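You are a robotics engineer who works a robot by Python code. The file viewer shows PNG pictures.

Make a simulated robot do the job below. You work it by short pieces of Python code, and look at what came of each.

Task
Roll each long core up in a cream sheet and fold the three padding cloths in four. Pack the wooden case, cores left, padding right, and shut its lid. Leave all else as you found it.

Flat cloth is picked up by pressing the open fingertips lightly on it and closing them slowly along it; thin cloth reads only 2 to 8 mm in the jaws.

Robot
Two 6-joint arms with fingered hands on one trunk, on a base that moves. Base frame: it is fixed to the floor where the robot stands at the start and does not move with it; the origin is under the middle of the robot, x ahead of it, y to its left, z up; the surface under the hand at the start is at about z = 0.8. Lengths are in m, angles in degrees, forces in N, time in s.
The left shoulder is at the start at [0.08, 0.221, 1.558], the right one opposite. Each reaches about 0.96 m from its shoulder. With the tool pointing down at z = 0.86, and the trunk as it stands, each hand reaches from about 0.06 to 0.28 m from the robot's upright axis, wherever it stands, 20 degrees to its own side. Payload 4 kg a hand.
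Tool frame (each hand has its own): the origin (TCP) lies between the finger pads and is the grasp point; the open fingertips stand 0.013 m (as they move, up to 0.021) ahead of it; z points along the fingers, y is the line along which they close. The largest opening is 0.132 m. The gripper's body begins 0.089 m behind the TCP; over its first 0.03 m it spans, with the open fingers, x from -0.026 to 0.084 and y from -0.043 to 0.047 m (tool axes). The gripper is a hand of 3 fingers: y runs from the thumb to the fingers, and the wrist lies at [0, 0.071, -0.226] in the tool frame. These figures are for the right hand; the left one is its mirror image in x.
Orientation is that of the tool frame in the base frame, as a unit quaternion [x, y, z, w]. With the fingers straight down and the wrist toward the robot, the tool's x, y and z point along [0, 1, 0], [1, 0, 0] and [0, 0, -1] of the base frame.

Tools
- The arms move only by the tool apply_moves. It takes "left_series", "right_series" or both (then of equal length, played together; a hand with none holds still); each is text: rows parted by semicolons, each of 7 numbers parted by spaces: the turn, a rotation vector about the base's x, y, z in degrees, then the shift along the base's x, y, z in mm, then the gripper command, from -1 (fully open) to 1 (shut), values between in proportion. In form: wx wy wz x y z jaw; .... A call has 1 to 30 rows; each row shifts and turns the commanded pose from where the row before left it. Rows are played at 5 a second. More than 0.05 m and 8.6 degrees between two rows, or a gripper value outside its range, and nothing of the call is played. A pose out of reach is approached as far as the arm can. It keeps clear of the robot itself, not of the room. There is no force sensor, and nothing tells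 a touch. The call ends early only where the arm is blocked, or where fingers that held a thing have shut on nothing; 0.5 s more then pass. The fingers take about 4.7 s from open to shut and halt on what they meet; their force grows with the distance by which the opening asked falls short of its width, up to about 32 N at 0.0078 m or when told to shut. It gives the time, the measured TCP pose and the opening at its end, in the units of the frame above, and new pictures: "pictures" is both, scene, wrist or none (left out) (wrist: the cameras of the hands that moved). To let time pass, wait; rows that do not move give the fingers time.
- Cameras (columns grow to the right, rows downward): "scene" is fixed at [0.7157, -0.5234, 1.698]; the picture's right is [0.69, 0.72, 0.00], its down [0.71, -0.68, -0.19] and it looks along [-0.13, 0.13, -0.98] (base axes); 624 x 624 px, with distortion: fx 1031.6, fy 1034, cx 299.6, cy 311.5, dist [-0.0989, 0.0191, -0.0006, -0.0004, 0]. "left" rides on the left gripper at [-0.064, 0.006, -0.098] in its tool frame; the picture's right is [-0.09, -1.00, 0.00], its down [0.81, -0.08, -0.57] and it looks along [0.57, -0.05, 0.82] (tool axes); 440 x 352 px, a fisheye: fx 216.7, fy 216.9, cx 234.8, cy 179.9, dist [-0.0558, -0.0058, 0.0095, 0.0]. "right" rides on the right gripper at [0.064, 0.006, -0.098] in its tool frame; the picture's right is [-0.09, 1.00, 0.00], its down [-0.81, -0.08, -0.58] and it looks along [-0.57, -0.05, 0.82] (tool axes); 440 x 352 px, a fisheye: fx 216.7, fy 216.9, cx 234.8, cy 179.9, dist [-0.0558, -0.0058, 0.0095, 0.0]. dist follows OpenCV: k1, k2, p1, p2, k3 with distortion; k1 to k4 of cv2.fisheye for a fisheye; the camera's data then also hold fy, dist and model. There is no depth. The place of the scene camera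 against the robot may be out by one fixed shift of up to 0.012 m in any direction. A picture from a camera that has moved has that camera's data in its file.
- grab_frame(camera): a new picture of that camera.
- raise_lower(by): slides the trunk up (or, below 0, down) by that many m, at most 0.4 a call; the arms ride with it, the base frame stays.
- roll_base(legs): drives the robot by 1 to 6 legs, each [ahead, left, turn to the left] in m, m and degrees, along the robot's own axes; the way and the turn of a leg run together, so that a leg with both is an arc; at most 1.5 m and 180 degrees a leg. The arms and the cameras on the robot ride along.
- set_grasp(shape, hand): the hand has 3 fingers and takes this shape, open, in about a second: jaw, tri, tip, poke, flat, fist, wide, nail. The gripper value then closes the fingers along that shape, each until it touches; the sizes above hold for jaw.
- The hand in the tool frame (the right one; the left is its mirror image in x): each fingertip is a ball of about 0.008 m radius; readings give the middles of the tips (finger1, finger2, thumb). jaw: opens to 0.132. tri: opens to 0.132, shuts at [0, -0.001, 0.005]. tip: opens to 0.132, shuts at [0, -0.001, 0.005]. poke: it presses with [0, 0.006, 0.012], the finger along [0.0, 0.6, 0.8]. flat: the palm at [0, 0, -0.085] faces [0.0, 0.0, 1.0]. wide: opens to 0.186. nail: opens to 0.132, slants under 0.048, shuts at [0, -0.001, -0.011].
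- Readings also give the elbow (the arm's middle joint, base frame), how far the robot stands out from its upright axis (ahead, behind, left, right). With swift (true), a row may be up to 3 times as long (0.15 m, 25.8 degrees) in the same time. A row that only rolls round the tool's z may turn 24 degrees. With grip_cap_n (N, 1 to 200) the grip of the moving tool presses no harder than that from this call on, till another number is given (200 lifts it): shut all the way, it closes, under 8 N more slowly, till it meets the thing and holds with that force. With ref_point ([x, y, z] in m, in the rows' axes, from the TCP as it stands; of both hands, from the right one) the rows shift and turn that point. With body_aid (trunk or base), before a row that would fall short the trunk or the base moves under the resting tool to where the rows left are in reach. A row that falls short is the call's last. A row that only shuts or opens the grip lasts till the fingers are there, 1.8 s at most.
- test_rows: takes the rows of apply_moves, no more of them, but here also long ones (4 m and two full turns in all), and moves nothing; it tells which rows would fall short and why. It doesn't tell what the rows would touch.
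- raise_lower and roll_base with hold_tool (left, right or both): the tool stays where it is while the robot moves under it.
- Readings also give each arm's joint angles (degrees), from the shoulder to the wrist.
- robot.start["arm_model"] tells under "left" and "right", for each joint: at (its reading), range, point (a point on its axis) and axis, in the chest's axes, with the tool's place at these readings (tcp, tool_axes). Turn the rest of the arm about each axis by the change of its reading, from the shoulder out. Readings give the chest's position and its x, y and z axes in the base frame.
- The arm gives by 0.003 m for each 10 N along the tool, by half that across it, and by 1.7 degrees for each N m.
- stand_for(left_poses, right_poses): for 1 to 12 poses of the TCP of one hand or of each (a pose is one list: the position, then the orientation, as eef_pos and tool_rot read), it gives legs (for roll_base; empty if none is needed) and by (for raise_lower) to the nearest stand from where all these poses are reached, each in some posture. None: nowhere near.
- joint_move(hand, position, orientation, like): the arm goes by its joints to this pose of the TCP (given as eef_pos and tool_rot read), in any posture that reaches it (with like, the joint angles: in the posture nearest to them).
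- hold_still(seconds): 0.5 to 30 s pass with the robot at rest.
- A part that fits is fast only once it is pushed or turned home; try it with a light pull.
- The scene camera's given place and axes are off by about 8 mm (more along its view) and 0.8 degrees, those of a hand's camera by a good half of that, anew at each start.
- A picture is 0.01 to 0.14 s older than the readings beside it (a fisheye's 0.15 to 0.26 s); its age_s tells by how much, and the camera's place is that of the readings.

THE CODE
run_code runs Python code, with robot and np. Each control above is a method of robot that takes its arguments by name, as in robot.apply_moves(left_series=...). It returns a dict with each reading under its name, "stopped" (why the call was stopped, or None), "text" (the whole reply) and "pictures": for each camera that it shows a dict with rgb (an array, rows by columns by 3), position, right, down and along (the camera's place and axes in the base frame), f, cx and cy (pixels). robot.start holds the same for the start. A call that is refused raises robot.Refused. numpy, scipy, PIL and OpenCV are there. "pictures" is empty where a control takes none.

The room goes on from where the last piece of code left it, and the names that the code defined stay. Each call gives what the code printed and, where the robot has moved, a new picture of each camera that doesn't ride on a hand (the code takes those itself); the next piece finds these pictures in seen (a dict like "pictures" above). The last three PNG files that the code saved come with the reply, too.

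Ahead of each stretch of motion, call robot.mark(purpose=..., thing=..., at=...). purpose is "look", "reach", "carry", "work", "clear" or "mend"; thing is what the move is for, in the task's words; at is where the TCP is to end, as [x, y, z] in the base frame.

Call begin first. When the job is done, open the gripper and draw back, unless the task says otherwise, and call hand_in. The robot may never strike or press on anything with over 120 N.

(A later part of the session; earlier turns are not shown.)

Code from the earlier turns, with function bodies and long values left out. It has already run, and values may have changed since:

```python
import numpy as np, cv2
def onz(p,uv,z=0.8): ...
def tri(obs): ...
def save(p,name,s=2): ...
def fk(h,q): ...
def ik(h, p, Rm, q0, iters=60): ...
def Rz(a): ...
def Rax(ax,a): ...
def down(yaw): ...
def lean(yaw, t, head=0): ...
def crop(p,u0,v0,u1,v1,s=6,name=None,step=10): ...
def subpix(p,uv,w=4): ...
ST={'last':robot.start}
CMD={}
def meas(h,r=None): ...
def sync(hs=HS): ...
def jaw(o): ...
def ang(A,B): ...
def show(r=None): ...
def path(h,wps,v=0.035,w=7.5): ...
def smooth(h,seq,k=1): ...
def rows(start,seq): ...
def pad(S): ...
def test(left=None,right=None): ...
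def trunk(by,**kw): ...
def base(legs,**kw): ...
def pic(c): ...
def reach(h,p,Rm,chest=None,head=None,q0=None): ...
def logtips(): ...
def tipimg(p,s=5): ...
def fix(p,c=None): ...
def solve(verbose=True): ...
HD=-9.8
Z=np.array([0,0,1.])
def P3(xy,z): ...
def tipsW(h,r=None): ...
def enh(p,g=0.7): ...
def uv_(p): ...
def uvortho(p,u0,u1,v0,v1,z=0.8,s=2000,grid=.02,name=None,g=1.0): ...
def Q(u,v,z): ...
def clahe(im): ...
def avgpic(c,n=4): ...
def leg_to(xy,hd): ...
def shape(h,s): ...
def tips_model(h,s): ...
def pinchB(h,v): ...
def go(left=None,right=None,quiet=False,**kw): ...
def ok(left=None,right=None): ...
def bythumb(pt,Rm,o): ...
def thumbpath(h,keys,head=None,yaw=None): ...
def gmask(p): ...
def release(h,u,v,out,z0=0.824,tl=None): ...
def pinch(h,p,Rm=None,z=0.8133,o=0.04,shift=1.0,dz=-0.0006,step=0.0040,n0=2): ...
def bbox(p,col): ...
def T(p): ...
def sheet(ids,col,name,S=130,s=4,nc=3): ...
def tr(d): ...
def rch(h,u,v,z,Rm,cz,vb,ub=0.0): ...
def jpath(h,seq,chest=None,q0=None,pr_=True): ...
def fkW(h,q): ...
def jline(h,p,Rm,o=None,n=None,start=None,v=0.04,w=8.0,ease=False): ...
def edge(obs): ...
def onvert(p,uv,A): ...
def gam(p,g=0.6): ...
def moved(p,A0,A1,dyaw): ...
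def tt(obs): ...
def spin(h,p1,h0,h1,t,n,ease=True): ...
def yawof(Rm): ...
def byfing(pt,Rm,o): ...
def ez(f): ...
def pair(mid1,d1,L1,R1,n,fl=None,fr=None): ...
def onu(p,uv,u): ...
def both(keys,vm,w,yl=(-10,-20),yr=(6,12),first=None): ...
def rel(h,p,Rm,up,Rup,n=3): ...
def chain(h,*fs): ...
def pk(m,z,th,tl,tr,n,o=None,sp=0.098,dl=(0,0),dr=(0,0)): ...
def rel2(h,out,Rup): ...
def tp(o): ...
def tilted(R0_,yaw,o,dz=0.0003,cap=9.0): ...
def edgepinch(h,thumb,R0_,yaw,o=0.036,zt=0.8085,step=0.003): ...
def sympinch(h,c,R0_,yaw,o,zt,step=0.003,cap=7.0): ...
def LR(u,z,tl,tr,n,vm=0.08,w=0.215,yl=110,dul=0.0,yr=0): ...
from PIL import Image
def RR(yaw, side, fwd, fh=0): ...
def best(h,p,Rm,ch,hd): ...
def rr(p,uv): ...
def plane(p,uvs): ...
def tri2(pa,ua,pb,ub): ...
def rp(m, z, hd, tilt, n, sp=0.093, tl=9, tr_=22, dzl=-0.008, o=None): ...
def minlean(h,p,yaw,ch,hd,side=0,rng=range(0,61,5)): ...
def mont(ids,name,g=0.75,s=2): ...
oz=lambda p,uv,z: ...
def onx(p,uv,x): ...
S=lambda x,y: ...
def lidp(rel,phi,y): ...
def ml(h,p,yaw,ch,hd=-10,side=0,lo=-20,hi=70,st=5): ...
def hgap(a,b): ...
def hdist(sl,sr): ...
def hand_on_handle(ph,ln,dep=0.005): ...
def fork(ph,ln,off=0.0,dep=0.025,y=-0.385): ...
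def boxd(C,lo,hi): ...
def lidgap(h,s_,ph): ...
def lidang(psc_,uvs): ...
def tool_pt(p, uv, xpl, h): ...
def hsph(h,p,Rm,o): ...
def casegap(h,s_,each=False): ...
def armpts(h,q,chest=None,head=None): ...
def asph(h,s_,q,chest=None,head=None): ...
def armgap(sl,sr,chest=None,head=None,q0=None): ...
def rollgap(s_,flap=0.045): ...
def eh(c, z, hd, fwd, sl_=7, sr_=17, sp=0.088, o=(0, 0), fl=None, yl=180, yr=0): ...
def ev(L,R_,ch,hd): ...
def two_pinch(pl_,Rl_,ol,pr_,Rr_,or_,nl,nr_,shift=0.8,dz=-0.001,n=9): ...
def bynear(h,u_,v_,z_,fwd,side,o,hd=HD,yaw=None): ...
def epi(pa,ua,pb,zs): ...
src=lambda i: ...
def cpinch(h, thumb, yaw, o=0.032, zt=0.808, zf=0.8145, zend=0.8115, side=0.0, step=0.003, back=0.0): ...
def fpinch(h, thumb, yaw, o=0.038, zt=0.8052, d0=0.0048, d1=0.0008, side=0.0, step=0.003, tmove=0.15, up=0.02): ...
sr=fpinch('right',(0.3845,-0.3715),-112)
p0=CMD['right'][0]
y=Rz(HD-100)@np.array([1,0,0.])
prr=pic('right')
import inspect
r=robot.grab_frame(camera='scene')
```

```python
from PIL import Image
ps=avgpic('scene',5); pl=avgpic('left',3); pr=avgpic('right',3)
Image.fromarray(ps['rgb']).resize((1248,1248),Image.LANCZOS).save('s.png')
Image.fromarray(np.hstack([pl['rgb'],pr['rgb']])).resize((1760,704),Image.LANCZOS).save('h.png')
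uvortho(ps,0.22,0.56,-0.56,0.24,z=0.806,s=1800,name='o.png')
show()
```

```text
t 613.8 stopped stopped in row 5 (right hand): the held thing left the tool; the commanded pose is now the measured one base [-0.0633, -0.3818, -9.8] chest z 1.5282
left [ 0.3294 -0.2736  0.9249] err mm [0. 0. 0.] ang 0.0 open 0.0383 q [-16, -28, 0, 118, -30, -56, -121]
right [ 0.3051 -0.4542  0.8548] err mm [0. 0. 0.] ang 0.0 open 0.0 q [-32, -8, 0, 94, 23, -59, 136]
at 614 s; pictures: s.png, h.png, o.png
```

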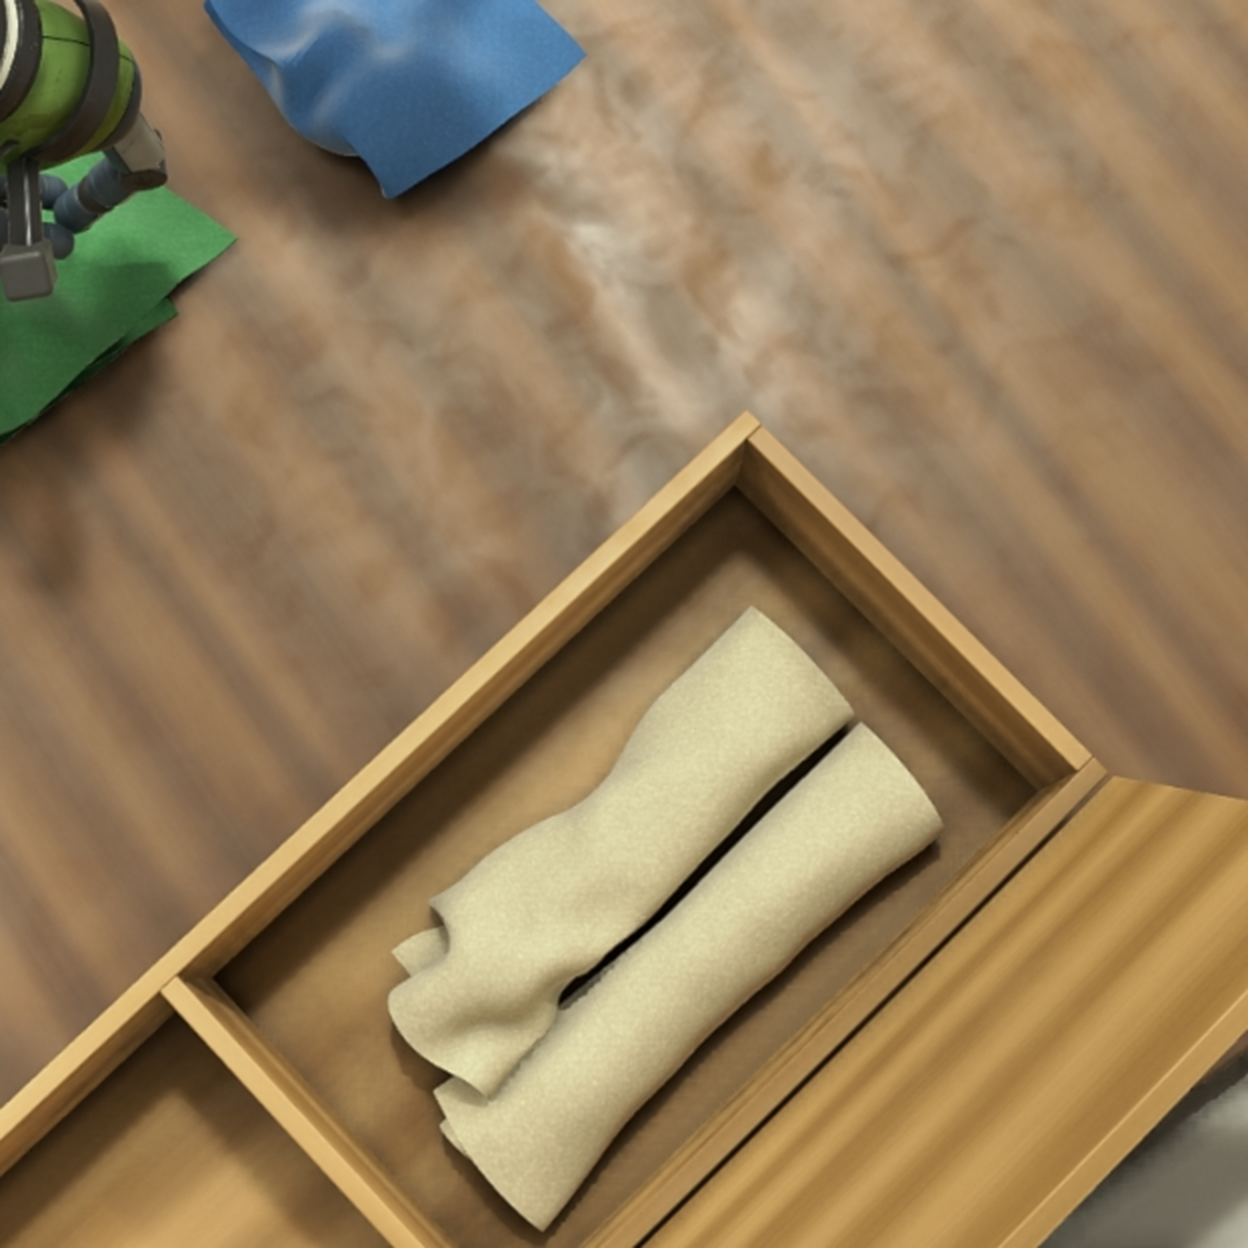

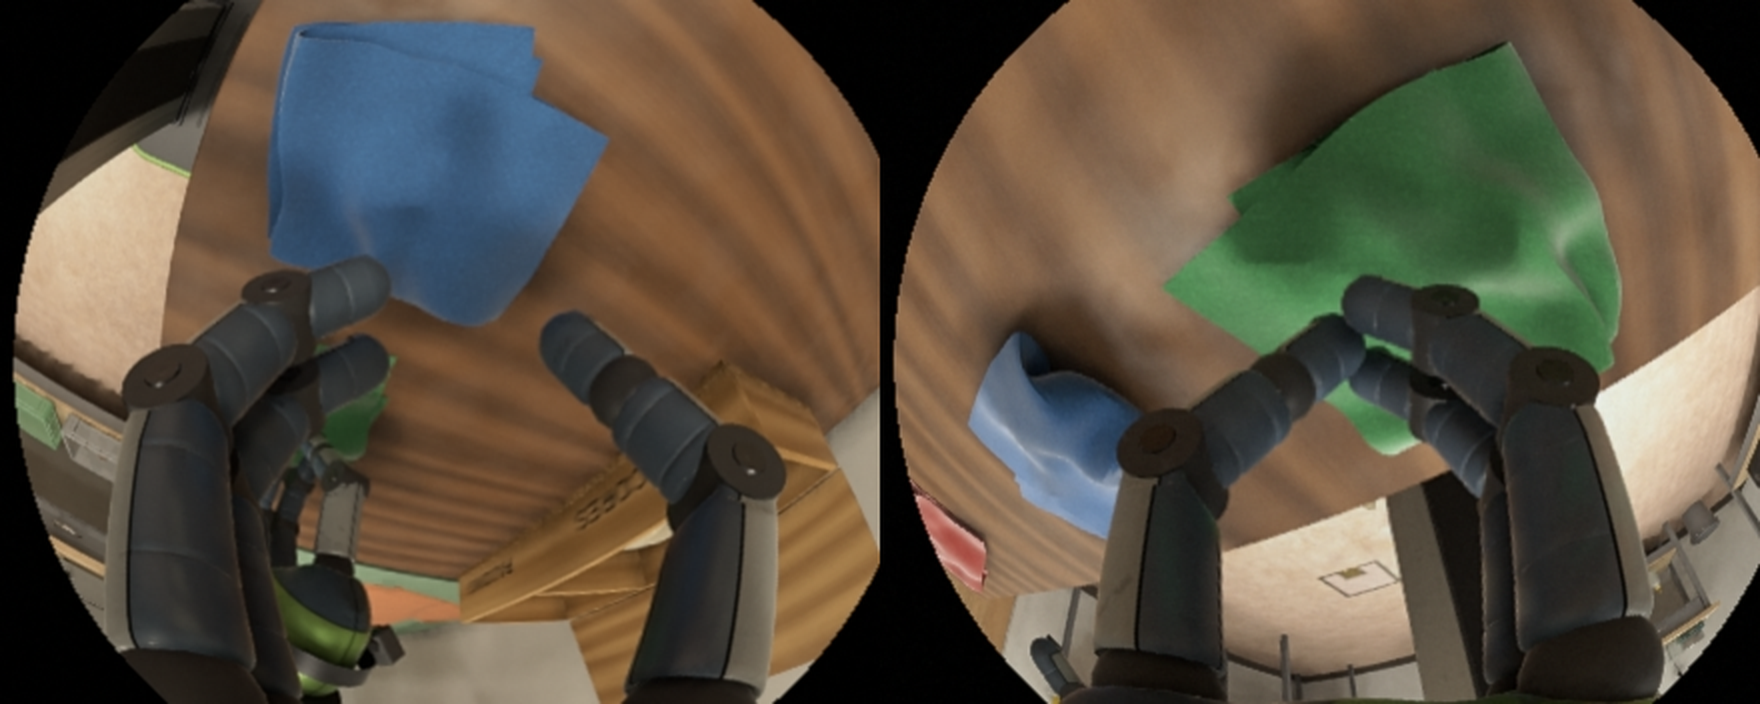

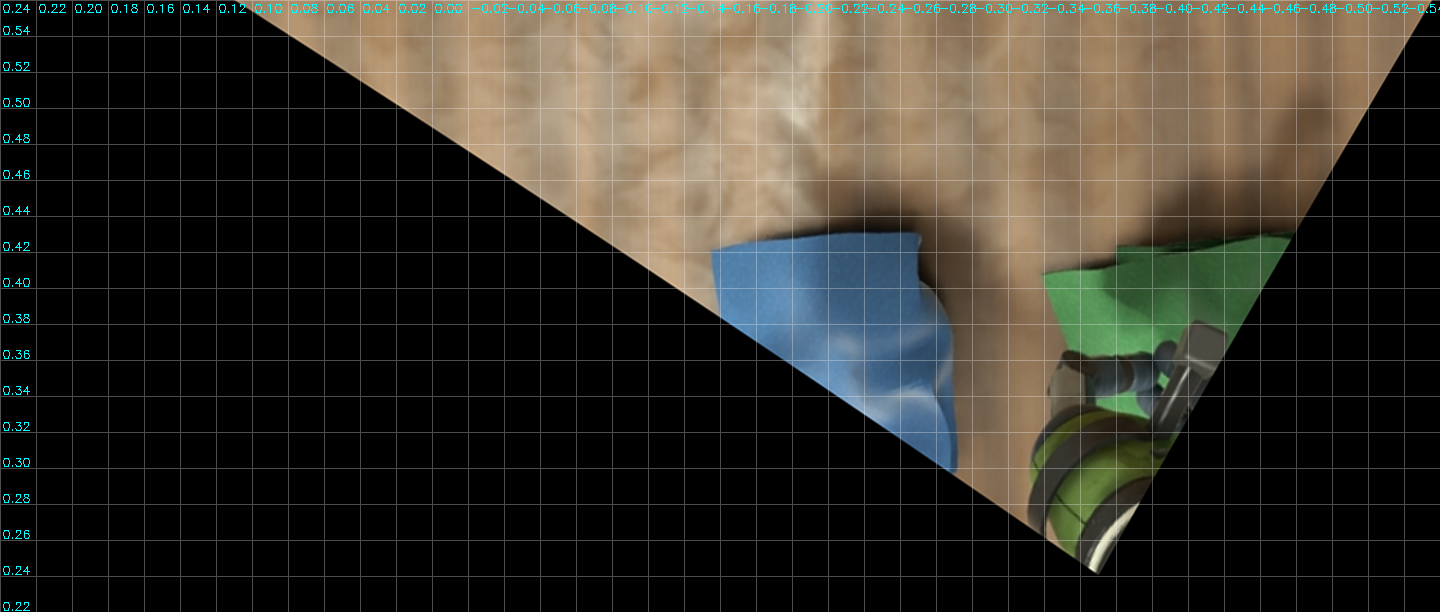

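```python
uvortho(pr,0.22,0.48,-0.56,-0.28,z=0.808,s=3500,name='a.png')
uvortho(pl,0.22,0.48,-0.36,-0.08,z=0.808,s=3500,name='b.png')
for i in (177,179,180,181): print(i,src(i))
```

```text
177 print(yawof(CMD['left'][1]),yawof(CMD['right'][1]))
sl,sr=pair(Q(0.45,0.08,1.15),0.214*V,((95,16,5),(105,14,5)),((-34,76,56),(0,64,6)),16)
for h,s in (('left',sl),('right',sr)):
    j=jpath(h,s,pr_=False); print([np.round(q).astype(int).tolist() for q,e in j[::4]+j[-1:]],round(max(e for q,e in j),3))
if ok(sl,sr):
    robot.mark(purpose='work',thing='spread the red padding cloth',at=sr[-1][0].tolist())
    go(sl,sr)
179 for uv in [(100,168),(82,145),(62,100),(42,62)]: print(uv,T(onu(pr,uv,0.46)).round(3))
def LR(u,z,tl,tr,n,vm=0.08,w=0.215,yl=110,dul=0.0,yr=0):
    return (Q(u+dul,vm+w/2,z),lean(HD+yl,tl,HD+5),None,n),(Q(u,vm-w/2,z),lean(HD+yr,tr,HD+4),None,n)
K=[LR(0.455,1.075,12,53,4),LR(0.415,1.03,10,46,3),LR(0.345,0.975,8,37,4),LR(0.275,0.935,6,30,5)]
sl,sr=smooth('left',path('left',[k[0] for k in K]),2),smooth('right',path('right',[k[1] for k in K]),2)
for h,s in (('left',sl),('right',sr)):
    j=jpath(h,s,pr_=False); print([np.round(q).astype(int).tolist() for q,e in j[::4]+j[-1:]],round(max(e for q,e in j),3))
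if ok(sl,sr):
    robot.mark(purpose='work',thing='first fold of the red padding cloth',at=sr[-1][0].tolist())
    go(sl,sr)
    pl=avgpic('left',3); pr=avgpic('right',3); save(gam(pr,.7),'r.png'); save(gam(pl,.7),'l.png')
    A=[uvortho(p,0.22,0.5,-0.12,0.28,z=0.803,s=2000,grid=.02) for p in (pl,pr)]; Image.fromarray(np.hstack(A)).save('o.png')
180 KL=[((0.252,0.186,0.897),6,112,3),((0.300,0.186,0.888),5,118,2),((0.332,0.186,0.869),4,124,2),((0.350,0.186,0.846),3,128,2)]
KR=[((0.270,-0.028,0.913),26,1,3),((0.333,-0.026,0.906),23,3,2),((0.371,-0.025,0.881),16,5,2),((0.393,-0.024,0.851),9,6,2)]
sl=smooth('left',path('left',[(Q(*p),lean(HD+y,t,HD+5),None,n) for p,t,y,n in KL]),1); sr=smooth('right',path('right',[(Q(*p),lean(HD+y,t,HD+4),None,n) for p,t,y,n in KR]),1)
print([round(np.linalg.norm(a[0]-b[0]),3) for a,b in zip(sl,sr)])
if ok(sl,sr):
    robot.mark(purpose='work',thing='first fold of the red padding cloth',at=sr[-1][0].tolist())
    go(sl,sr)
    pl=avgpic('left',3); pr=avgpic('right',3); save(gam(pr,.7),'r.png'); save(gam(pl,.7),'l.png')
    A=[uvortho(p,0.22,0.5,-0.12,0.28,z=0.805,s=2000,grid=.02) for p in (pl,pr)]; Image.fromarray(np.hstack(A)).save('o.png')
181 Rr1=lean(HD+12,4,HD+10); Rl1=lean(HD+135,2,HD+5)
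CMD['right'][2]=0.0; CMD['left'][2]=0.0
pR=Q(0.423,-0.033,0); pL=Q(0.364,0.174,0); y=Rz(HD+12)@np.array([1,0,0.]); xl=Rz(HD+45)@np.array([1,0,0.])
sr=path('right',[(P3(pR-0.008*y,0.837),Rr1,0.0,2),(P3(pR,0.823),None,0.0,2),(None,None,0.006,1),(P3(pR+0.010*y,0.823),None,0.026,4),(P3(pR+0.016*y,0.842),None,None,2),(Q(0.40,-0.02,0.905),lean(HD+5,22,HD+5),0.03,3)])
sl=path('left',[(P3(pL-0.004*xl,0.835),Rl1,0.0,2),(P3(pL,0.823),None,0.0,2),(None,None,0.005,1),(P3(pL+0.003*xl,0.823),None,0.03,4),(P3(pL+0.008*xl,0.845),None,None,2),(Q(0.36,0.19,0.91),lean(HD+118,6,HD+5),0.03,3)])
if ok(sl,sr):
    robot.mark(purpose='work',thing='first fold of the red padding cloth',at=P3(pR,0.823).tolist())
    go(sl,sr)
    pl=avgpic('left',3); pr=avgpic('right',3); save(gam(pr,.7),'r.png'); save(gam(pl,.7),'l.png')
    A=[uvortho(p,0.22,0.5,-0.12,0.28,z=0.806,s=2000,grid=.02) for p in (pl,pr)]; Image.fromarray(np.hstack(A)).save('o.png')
at 614 s; pictures: a.png, b.png
```

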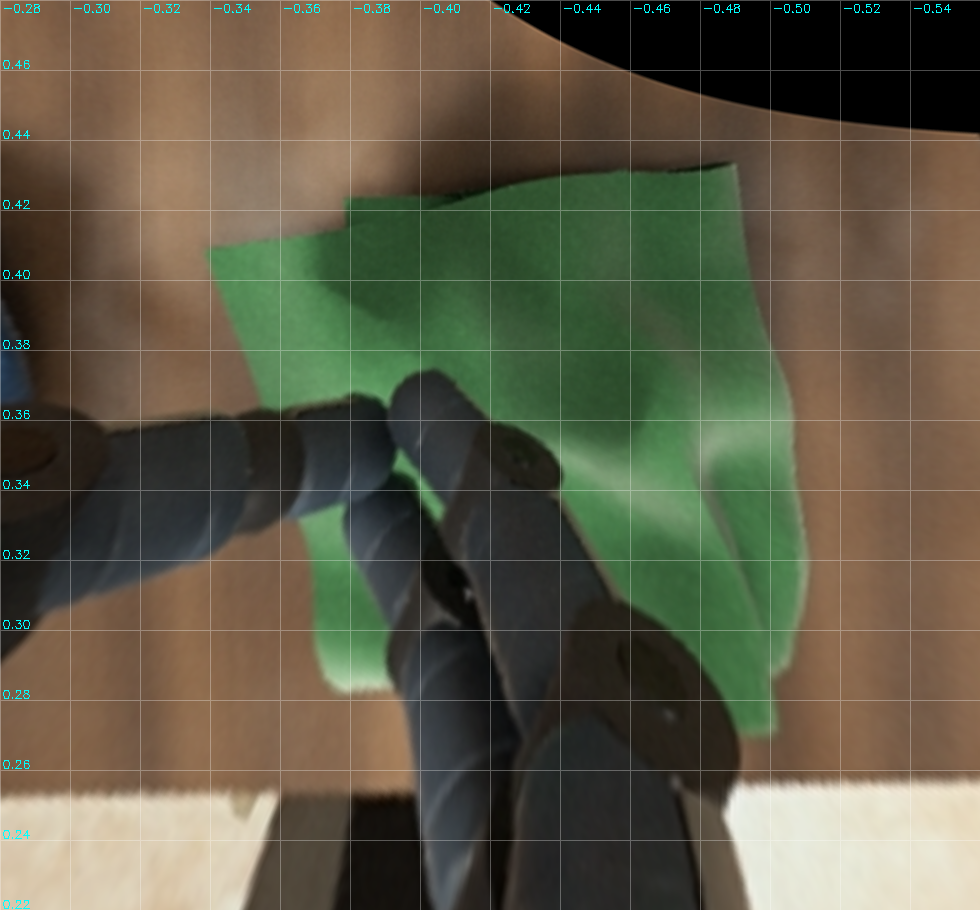

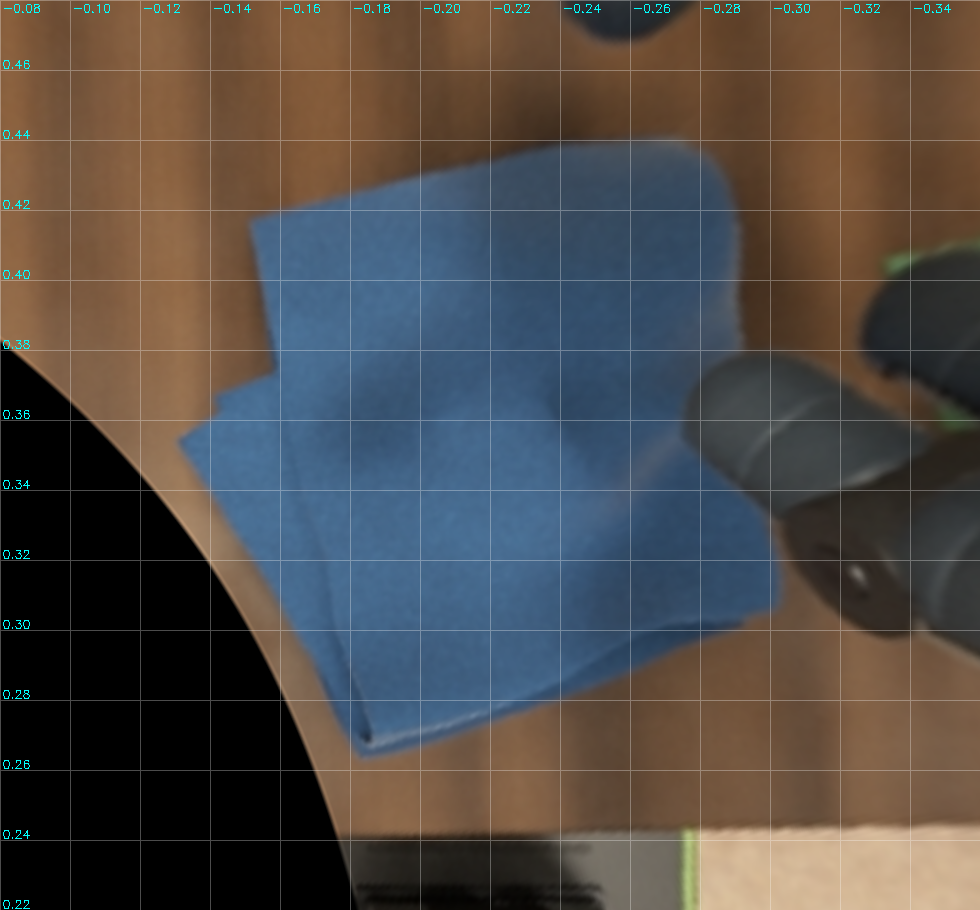

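```python
Rr1=lean(HD-85,18,HD+5); pr1=Q(0.305,-0.505,0.875)
Rl1=lean(HD+95,4,HD+185); pl1=Q(0.425,-0.455,0.915)
print(reach('right',pr1,Rr1,q0=ST['last']['right_joint angles']),reach('left',pl1,Rl1,q0=ST['last']['left_joint angles']))
sl=jline('left',pl1,Rl1,0.06); print(len(sl))
sr=path('right',[(pr1,Rr1,0.06,11)])
_=jpath('left',sl[::2]); print(armgap(sl,sr)); print([round(casegap('left',s),3) for s in sl])
print(ok(sl,sr))
```

```text
(array([ -8.77796995, -31.7897477 ,   0.        , 111.00448831,
        43.43723042, -65.9635456 ,  73.6161595 ]), np.float64(1.2897691325457573e-06)) (array([ -31.89328738,   12.91033004,    0.        ,   81.75437085,
         34.58729664,  -73.94797886, -172.        ]), np.float64(0.3455875081879703))
jline: target error left 0.3456 [ -32.   13.    0.   82.   35.  -74. -172.]
17
[ 0.377 -0.227  0.914] [-16, -25, 0, 115, -25, -53, -127] 0.000
[ 0.388 -0.254  0.896] [-15, -23, 0, 110, -14, -46, -141] 0.000
[ 0.398 -0.283  0.883] [-16, -20, 0, 105, -1, -42, -159] 0.000
[ 0.406 -0.313  0.876] [-17, -16, 0, 101, 12, -42, -172] 0.026
[ 0.412 -0.343  0.874] [-18, -11, 0, 98, 22, -46, -172] 0.115
[ 0.417 -0.372  0.878] [-21, -6, 0, 94, 29, -52, -172] 0.189
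[ 0.421 -0.401  0.886] [-24, 0, 0, 90, 33, -59, -172] 0.249
[ 0.424 -0.429  0.898] [-27, 6, 0, 86, 34, -67, -172] 0.300
[ 0.425 -0.455  0.915] [-32, 13, 0, 82, 35, -74, -172] 0.346
[0.095 0.093 0.089 0.086 0.085 0.087 0.09  0.095 0.101 0.106 0.113 0.108
 0.1   0.087 0.075 0.065 0.057]
[np.float64(0.097), np.float64(0.087), np.float64(0.078), np.float64(0.071), np.float64(0.066), np.float64(0.061), np.float64(0.058), np.float64(0.056), np.float64(0.056), np.float64(0.057), np.float64(0.059), np.float64(0.063), np.float64(0.068), np.float64(0.074), np.float64(0.082), np.float64(0.09), np.float64(0.1)]
17 rows: left hand would fall short: row 7, 8, 9, 10, 11, 12, 13, 14, 15, 16, 17 (row 7: joint 6 at its end (1 is at the shoulder); short by 0.006 m and 3.0 degrees; the last pose is in reach with the trunk moved by -0.2 m; with body_aid the robot looks for a place from which the rows are in reach)
left fingertips at the last pose, as now bent (base frame): [[0.355, -0.495, 0.909], [0.331, -0.493, 0.911], [0.338, -0.549, 0.911]]
right fingertips at the last pose, as now bent (base frame): [[0.228, -0.556, 0.875], [0.205, -0.553, 0.866], [0.217, -0.546, 0.872]]
False
at 614 s; pictures: scene
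```

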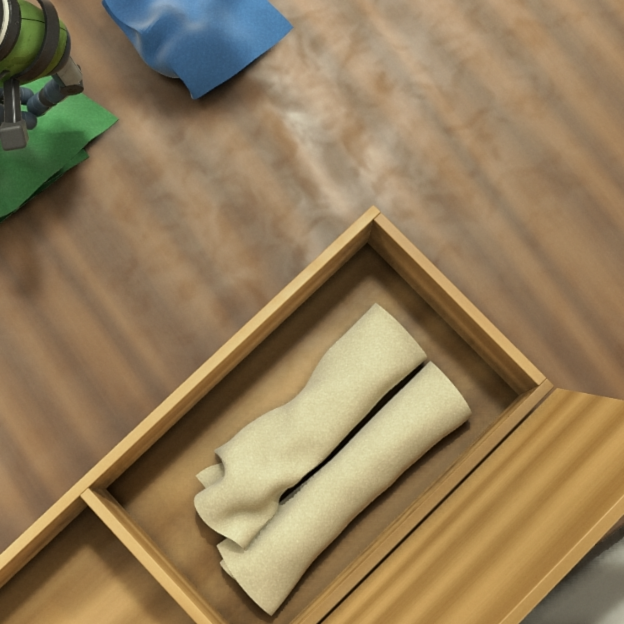

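```python
def chestat(u,v,hd=HD,z=1.528):
    ch=np.array(ST['last']['chest']) if 'chest' in ST['last'] else None
    return ch
print([k for k in ST['last'].keys()])
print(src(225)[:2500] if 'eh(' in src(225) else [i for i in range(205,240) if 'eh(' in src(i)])
```

```text
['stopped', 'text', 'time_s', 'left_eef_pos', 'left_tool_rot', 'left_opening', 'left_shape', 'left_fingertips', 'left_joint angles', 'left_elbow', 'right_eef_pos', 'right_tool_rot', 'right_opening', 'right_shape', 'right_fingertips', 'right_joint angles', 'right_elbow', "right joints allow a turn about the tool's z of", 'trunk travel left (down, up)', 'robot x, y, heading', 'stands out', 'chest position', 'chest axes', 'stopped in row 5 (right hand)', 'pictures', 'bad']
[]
at 614 s; pictures: none, as the robot has not moved
```

```python
print(ST['last']['chest position'],ST['last']['robot x, y, heading'],ST['last']['trunk travel left (down, up)'])
b=np.array(ST['last']['robot x, y, heading'][:2]); print(T(np.array(ST['last']['chest position'])),T(P3(b,0)))
CH0=np.array(ST['last']['chest position'])-P3(b,0)
def chestat(u,v,z=1.528): return P3(Q(u,v,0)+CH0,z)
def rq(m,z,hd,tilt,n,sp=0.09,tl=12,tr_=5,dzr=0.0,o=(None,None),dyl=0,dyr=0):
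    # ridge hold, left near / right far. m: ridge midpoint (base xy); hd: heading left->right hand (base deg); tilt>0: fingers point toward hd+90
    d=Rz(hd)@np.array([1,0,0.]); c=P3(m,z); Tt=Rax(d,tilt)
    return (c-sp/2*d,Tt@lean(hd-90+dyl,tl,hd),o[0],n),(c+sp/2*d+dzr*Z,Tt@lean(hd-90+dyr,tr_,hd+180),o[1],n)
def evq(LR_,chest,ql,qr,case=True):
    L_,R_=LR_; a=reach('left',L_[0],L_[1],chest=chest,head=HD,q0=ql); c=reach('right',R_[0],R_[1],chest=chest,head=HD,q0=qr)
    sl=[(L_[0],L_[1],L_[2] or 0.005)]; sr=[(R_[0],R_[1],R_[2] or 0.005)]
    g=armgap(sl,sr,chest=chest,head=HD,q0={'left':a[0],'right':c[0]})
    print(np.round(a[0]).astype(int).tolist(),'%.3f'%a[1],np.round(c[0]).astype(int).tolist(),'%.3f'%c[1],'gap',g, ('case %.3f %.3f'%(casegap('left',sl[0]),casegap('right',sr[0])) if case else ''))
print('table')
for bv in (-0.385,-0.45):
  for tl,tr_ in ((12,5),(18,0),(8,8)):
    for z in (0.812,0.93):
        evq(rq(Q(0.355,-0.485,0),z,HD+5,0,1,tl=tl,tr_=tr_),chestat(0,bv),[-16,-5,0,100,20,-60,-56],[-10,-20,0,100,30,-70,80],False)
print('bay')
for x,z,f in ((0.68,1.03,40),(0.755,0.94,30),(0.70,0.895,22),(0.647,0.855,14),(0.635,0.84,14)):
    evq(rq((x,-0.735),z,-90,f,1,tl=7,tr_=7),chestat(0.23,-0.385),[-40,10,0,60,-30,-60,-140],[-30,0,0,70,0,-70,160])
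```

```text
[-0.0602, -0.3835, 1.5282] [-0.0633, -0.3818, -9.8] [-0.781, 0.059]
[ 0.00595379 -0.38815054  1.5282    ] [ 0.00260967 -0.387003    0.        ]
table
[-64, 15, 0, 57, -23, -107, -16] 0.000 [-9, -1, 0, 78, 41, -81, 87] 0.000 gap [-0.056] 
[-65, 10, 0, 85, -28, -115, -27] 0.083 [-9, -5, 0, 101, 41, -96, 101] 0.000 gap [-0.077] 
[-67, 14, 0, 57, -26, -106, -11] 0.000 [-9, -5, 0, 81, 41, -77, 85] 0.000 gap [-0.051] 
[-67, 9, 0, 85, -31, -115, -22] 0.074 [-9, -8, 0, 104, 40, -93, 98] 0.000 gap [-0.082] 
[-63, 15, 0, 56, -21, -107, -19] 0.000 [-9, 0, 0, 75, 41, -83, 89] 0.000 gap [-0.057] 
[-63, 11, 0, 84, -26, -115, -29] 0.088 [-9, -3, 0, 99, 41, -99, 102] 0.000 gap [-0.072] 
[-60, 4, 0, 71, -26, -108, -21] 0.000 [-19, 1, 0, 75, 42, -74, 95] 0.000 gap [-0.042] 
[-61, 1, 0, 96, -31, -115, -32] 0.080 [-19, -2, 0, 99, 40, -90, 108] 0.000 gap [-0.057] 
[-63, 3, 0, 71, -28, -107, -15] 0.000 [-20, -2, 0, 79, 41, -70, 93] 0.000 gap [-0.036] 
[-64, -1, 0, 96, -34, -115, -27] 0.070 [-20, -5, 0, 102, 39, -86, 106] 0.000 gap [-0.057] 
[-58, 5, 0, 70, -24, -109, -25] 0.000 [-19, 3, 0, 73, 42, -77, 96] 0.000 gap [-0.045] 
[-59, 2, 0, 95, -29, -115, -35] 0.087 [-19, 0, 0, 96, 41, -92, 110] 0.000 gap [-0.056] 
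bay
[-56, 18, 0, 73, -78, -61, -92] 0.000 [20, -9, 0, 106, 65, -39, 120] 0.000 gap [0.019] case 0.122 0.122
[-46, 31, 0, 43, -77, -48, -80] 0.000 [13, 6, 0, 80, 58, -32, 122] 0.000 gap [0.026] case 0.026 0.026
[-49, 29, 0, 43, -69, -49, -82] 0.000 [15, 2, 0, 81, 51, -36, 127] 0.000 gap [0.024] case 0.030 0.029
[-51, 28, 0, 40, -61, -49, -83] 0.000 [16, -1, 0, 80, 44, -39, 131] 0.000 gap [0.023] case 0.000 0.000
[-52, 29, 0, 36, -63, -49, -78] 0.000 [17, -2, 0, 79, 47, -38, 127] 0.000 gap [0.022] case -0.015 -0.015
at 614 s; pictures: none, as the robot has not moved
```

```python
Rr1=lean(HD-85,4,HD+5); pr1=Q(0.372,-0.487,0.868)
sr=smooth('right',path('right',[(pr1,Rr1,0.062,11)]),1)
_=jpath('right',sr[::3]); print(armgap(None,sr))
if ok(None,sr):
    robot.mark(purpose='reach',thing='green padding cloth',at=Q(0.372,-0.487,0.818).tolist())
    go(None,sr)
    PRa=pr; pr=avgpic('right',3); pl=avgpic('left',3); ps=avgpic('scene',3)
    Image.fromarray(np.hstack([gam(pl,0.8)['rgb'],gam(pr,0.8)['rgb']])).resize((1760,704),Image.LANCZOS).save('b.png')
    uvortho(pr,0.22,0.48,-0.58,-0.30,z=0.81,s=3500,name='a.png')
    crop(gam(ps,.7),0,30,160,260,5,'c.png')
```

```text
[ 0.377 -0.404  0.856] [-29, -8, 0, 94, 25, -61, 131] 0.000
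[ 0.376 -0.429  0.86 ] [-24, -11, 0, 96, 31, -65, 117] 0.000
[ 0.374 -0.454  0.863] [-18, -12, 0, 98, 36, -71, 104] 0.000
[ 0.373 -0.479  0.867] [-12, -13, 0, 99, 40, -78, 92] 0.000
[0.105 0.113 0.121 0.129 0.135 0.14  0.146 0.151 0.157 0.163 0.17 ]
11 rows: every row is in reach
right fingertips at the last pose, as now bent (base frame): [[0.297, -0.55, 0.865], [0.273, -0.547, 0.862], [0.285, -0.54, 0.865]]
t 617.0 stopped None base [-0.0633, -0.3818, -9.8] chest z 1.5282
left [ 0.3292 -0.2738  0.9249] err mm [-0.2 -0.2  0. ] ang 0.0 open 0.0383 q [-16, -28, 0, 118, -30, -56, -121]
right [ 0.2845 -0.5432  0.8684] err mm [0.8 0.  0.4] ang 0.6 open 0.0614 q [-10, -14, 0, 100, 41, -80, 89]
at 617 s; pictures: scene, b.png, a.png, c.png
```

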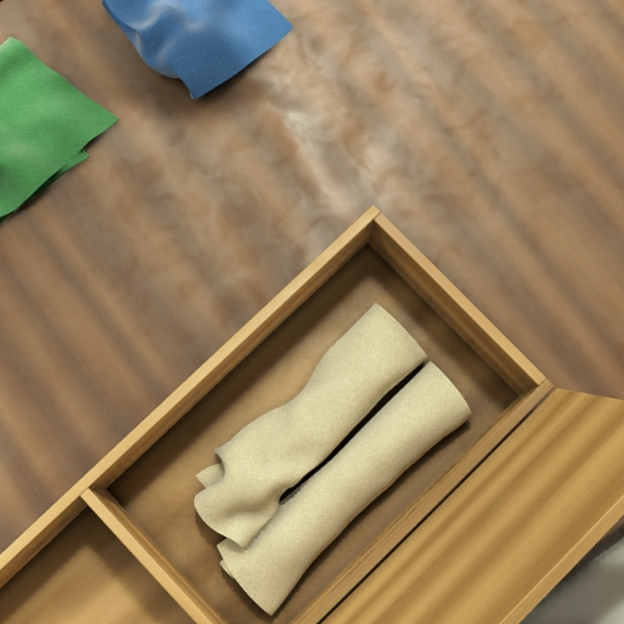

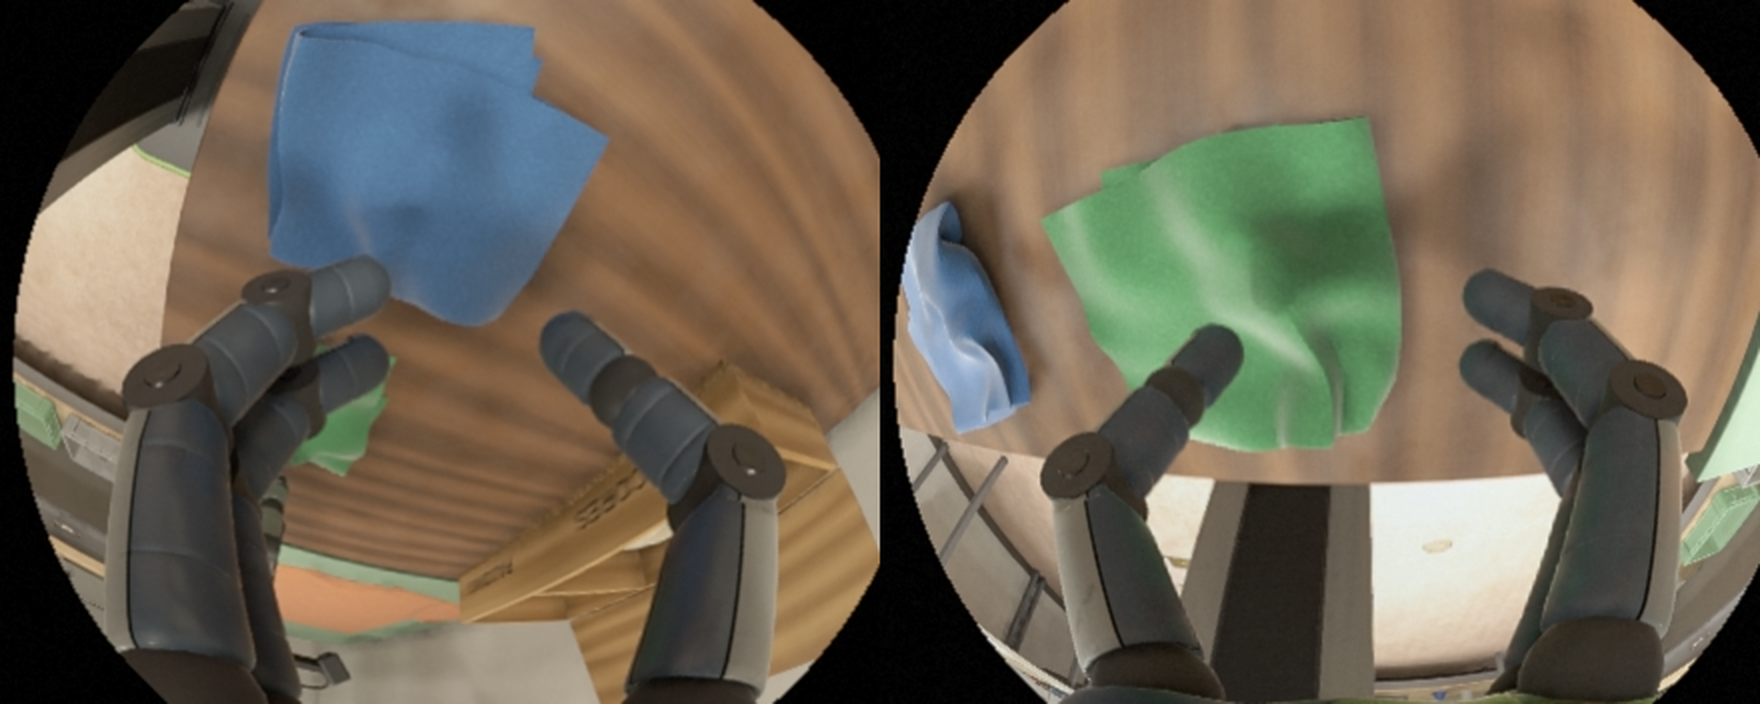

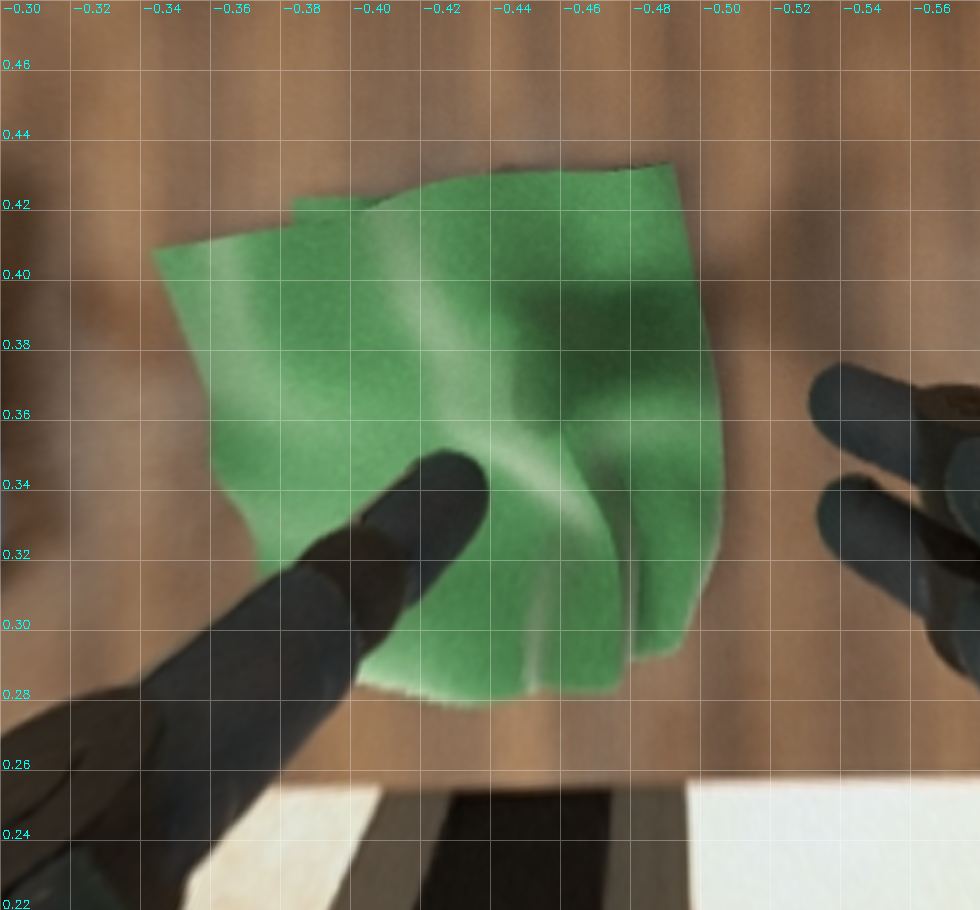

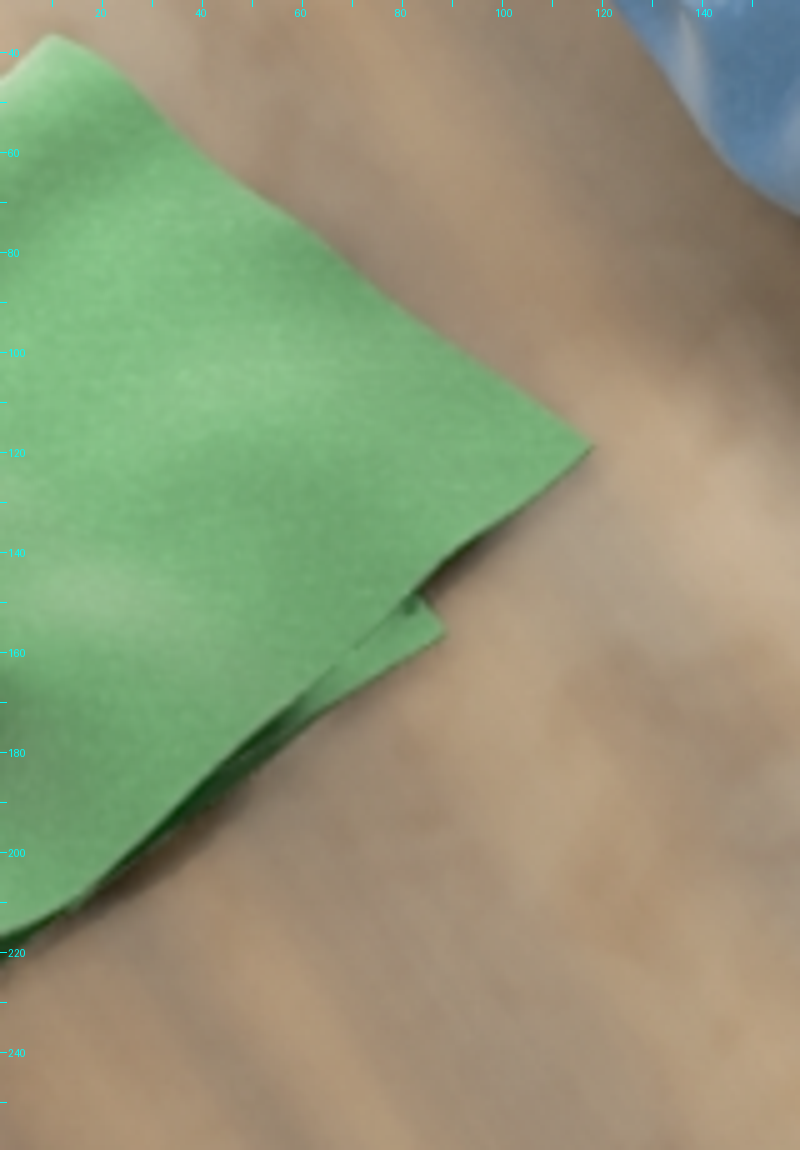

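```python
a=np.array(Image.fromarray(gam(PRa,0.8)['rgb']).crop((200,0,400,200)).resize((900,900),Image.LANCZOS))
crop(gam(PRa,0.9),240,60,400,210,6,'a.png'); crop(gam(pr,0.9),130,100,290,240,6,'b.png')
for ua,ub in [((366,186),(226.5,223)),((314,21),(243.5,58.5)),((369,165),(246,216))]:
    X,e=tri2(PRa,ua,pr,ub); print(T(X).round(3),round(e,4))
print(T(fix(PRa)['position']),T(fix(pr)['position']))
```

```text
[ 0.312 -0.478  0.844] 0.0051
[ 0.433 -0.493  0.803] 0.0011
[ 0.308 -0.495  0.825] 0.0015
[ 0.43802095 -0.41526385  0.94959252] [ 0.42975008 -0.4888607   0.96718915]
at 617 s; pictures: a.png, b.png
```

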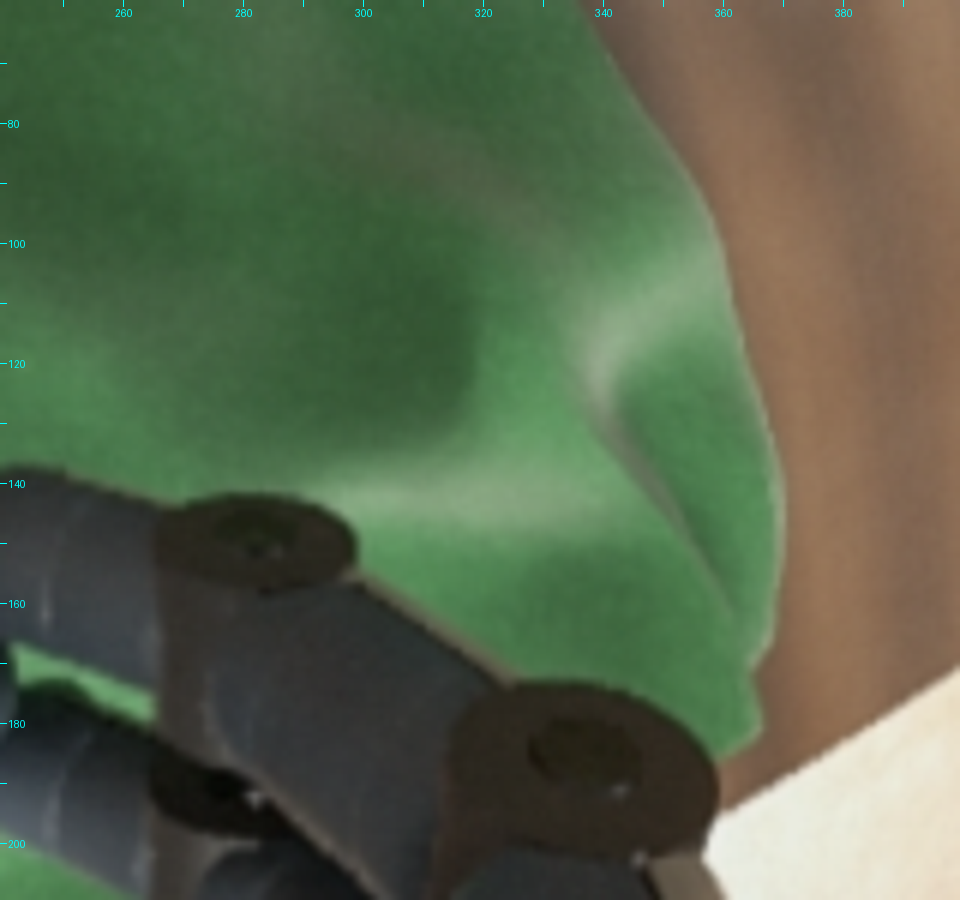

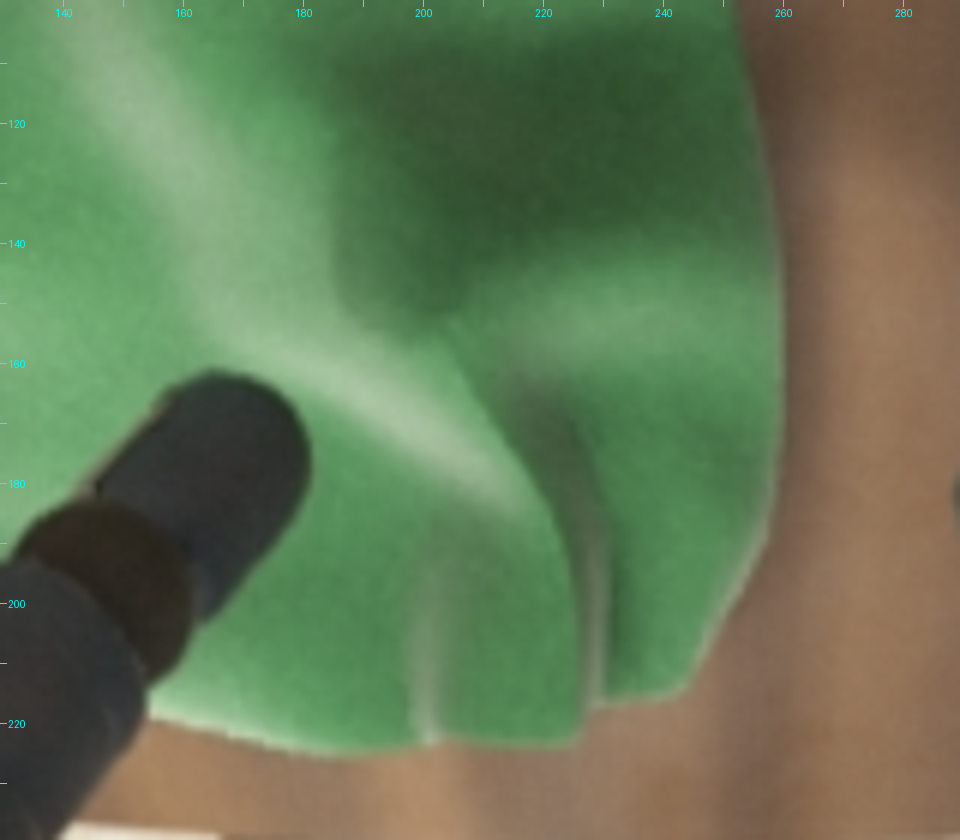

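```python
def foldpinch(h,c0,c1,yaw,o,zt,zf,zend,fwd=3,step=0.004,n0=3):
    # closes from opening o about centre c0 to centre c1 (u,v); thumb tip centre at zt, finger tips at zf; both at zend when shut
    def pose(oo):
        f=1-oo/o; zt_=zt+(zend-zt)*f; zf_=zf+(zend-0.001-zf)*f**2
        ln=np.degrees(np.arcsin(np.clip((zf_-zt_+0.001)/(oo+0.0165),-0.12,0.12)))
        Rm=Rax(Rz(HD+yaw+90)@np.array([0,-1,0.]),fwd)@RR(HD+yaw,0,ln,HD+yaw)
        c=np.array(c0)+(np.array(c1)-c0)*f; t=(tp(oo)@Rm.T)
        return Q(c[0],c[1],zt_-t[2,2]),Rm,oo
    p,Rm,_=pose(o)
    s=path(h,[(p+0.014*Z,Rm,o,n0),(p,None,None,3)])
    s+=[pose(oo) for oo in list(np.arange(o-step,0,-step))+[0]]
    return s+[s[-1]]*3
sr=foldpinch('right',(0.362,-0.486),(0.362,-0.481),-87,0.062,0.8150,0.8100,0.8145,fwd=1)
for s in sr[5::4]: print(np.round([T(s[0]+s[1]@t) for t in tp(s[2])],4).tolist())
if ok(None,sr):
    robot.mark(purpose='reach',thing='green padding cloth',at=sr[-1][0].tolist())
    r=go(None,sr,grip_cap_n=18)
    pr=avgpic('right',3); pl=avgpic('left',3)
    Image.fromarray(np.hstack([gam(pl,0.8)['rgb'],gam(pr,0.8)['rgb']])).resize((1760,704),Image.LANCZOS).save('b.png')
```

```text
[[0.3761, -0.524, 0.8102], [0.3522, -0.5253, 0.8098], [0.36, -0.4464, 0.815]]
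[[0.3757, -0.5147, 0.8104], [0.3517, -0.5159, 0.81], [0.3604, -0.4531, 0.8149]]
[[0.3753, -0.5054, 0.8111], [0.3513, -0.5067, 0.8107], [0.3608, -0.4598, 0.8147]]
[[0.3749, -0.4962, 0.8123], [0.3509, -0.4975, 0.8119], [0.3612, -0.4665, 0.8146]]
[[0.3745, -0.4884, 0.8137], [0.3505, -0.4896, 0.8133], [0.3616, -0.4725, 0.8145]]
25 rows: every row is in reach
right fingertips at the last pose, as now bent (base frame): [[0.284, -0.575, 0.813], [0.26, -0.573, 0.812], [0.282, -0.497, 0.815]]
t 623.5 stopped None base [-0.0633, -0.3818, -9.8] chest z 1.5282
left [ 0.3292 -0.2738  0.9249] err mm [-0.2 -0.2  0. ] ang 0.0 open 0.0383 q [-16, -28, 0, 118, -30, -56, -121]
right [ 0.2767 -0.5368  0.8181] err mm [ 1.9 -1.2 -0.4] ang 0.3 open 0.0116 q [-11, -12, 0, 90, 41, -74, 87]
at 624 s; pictures: scene, b.png
```

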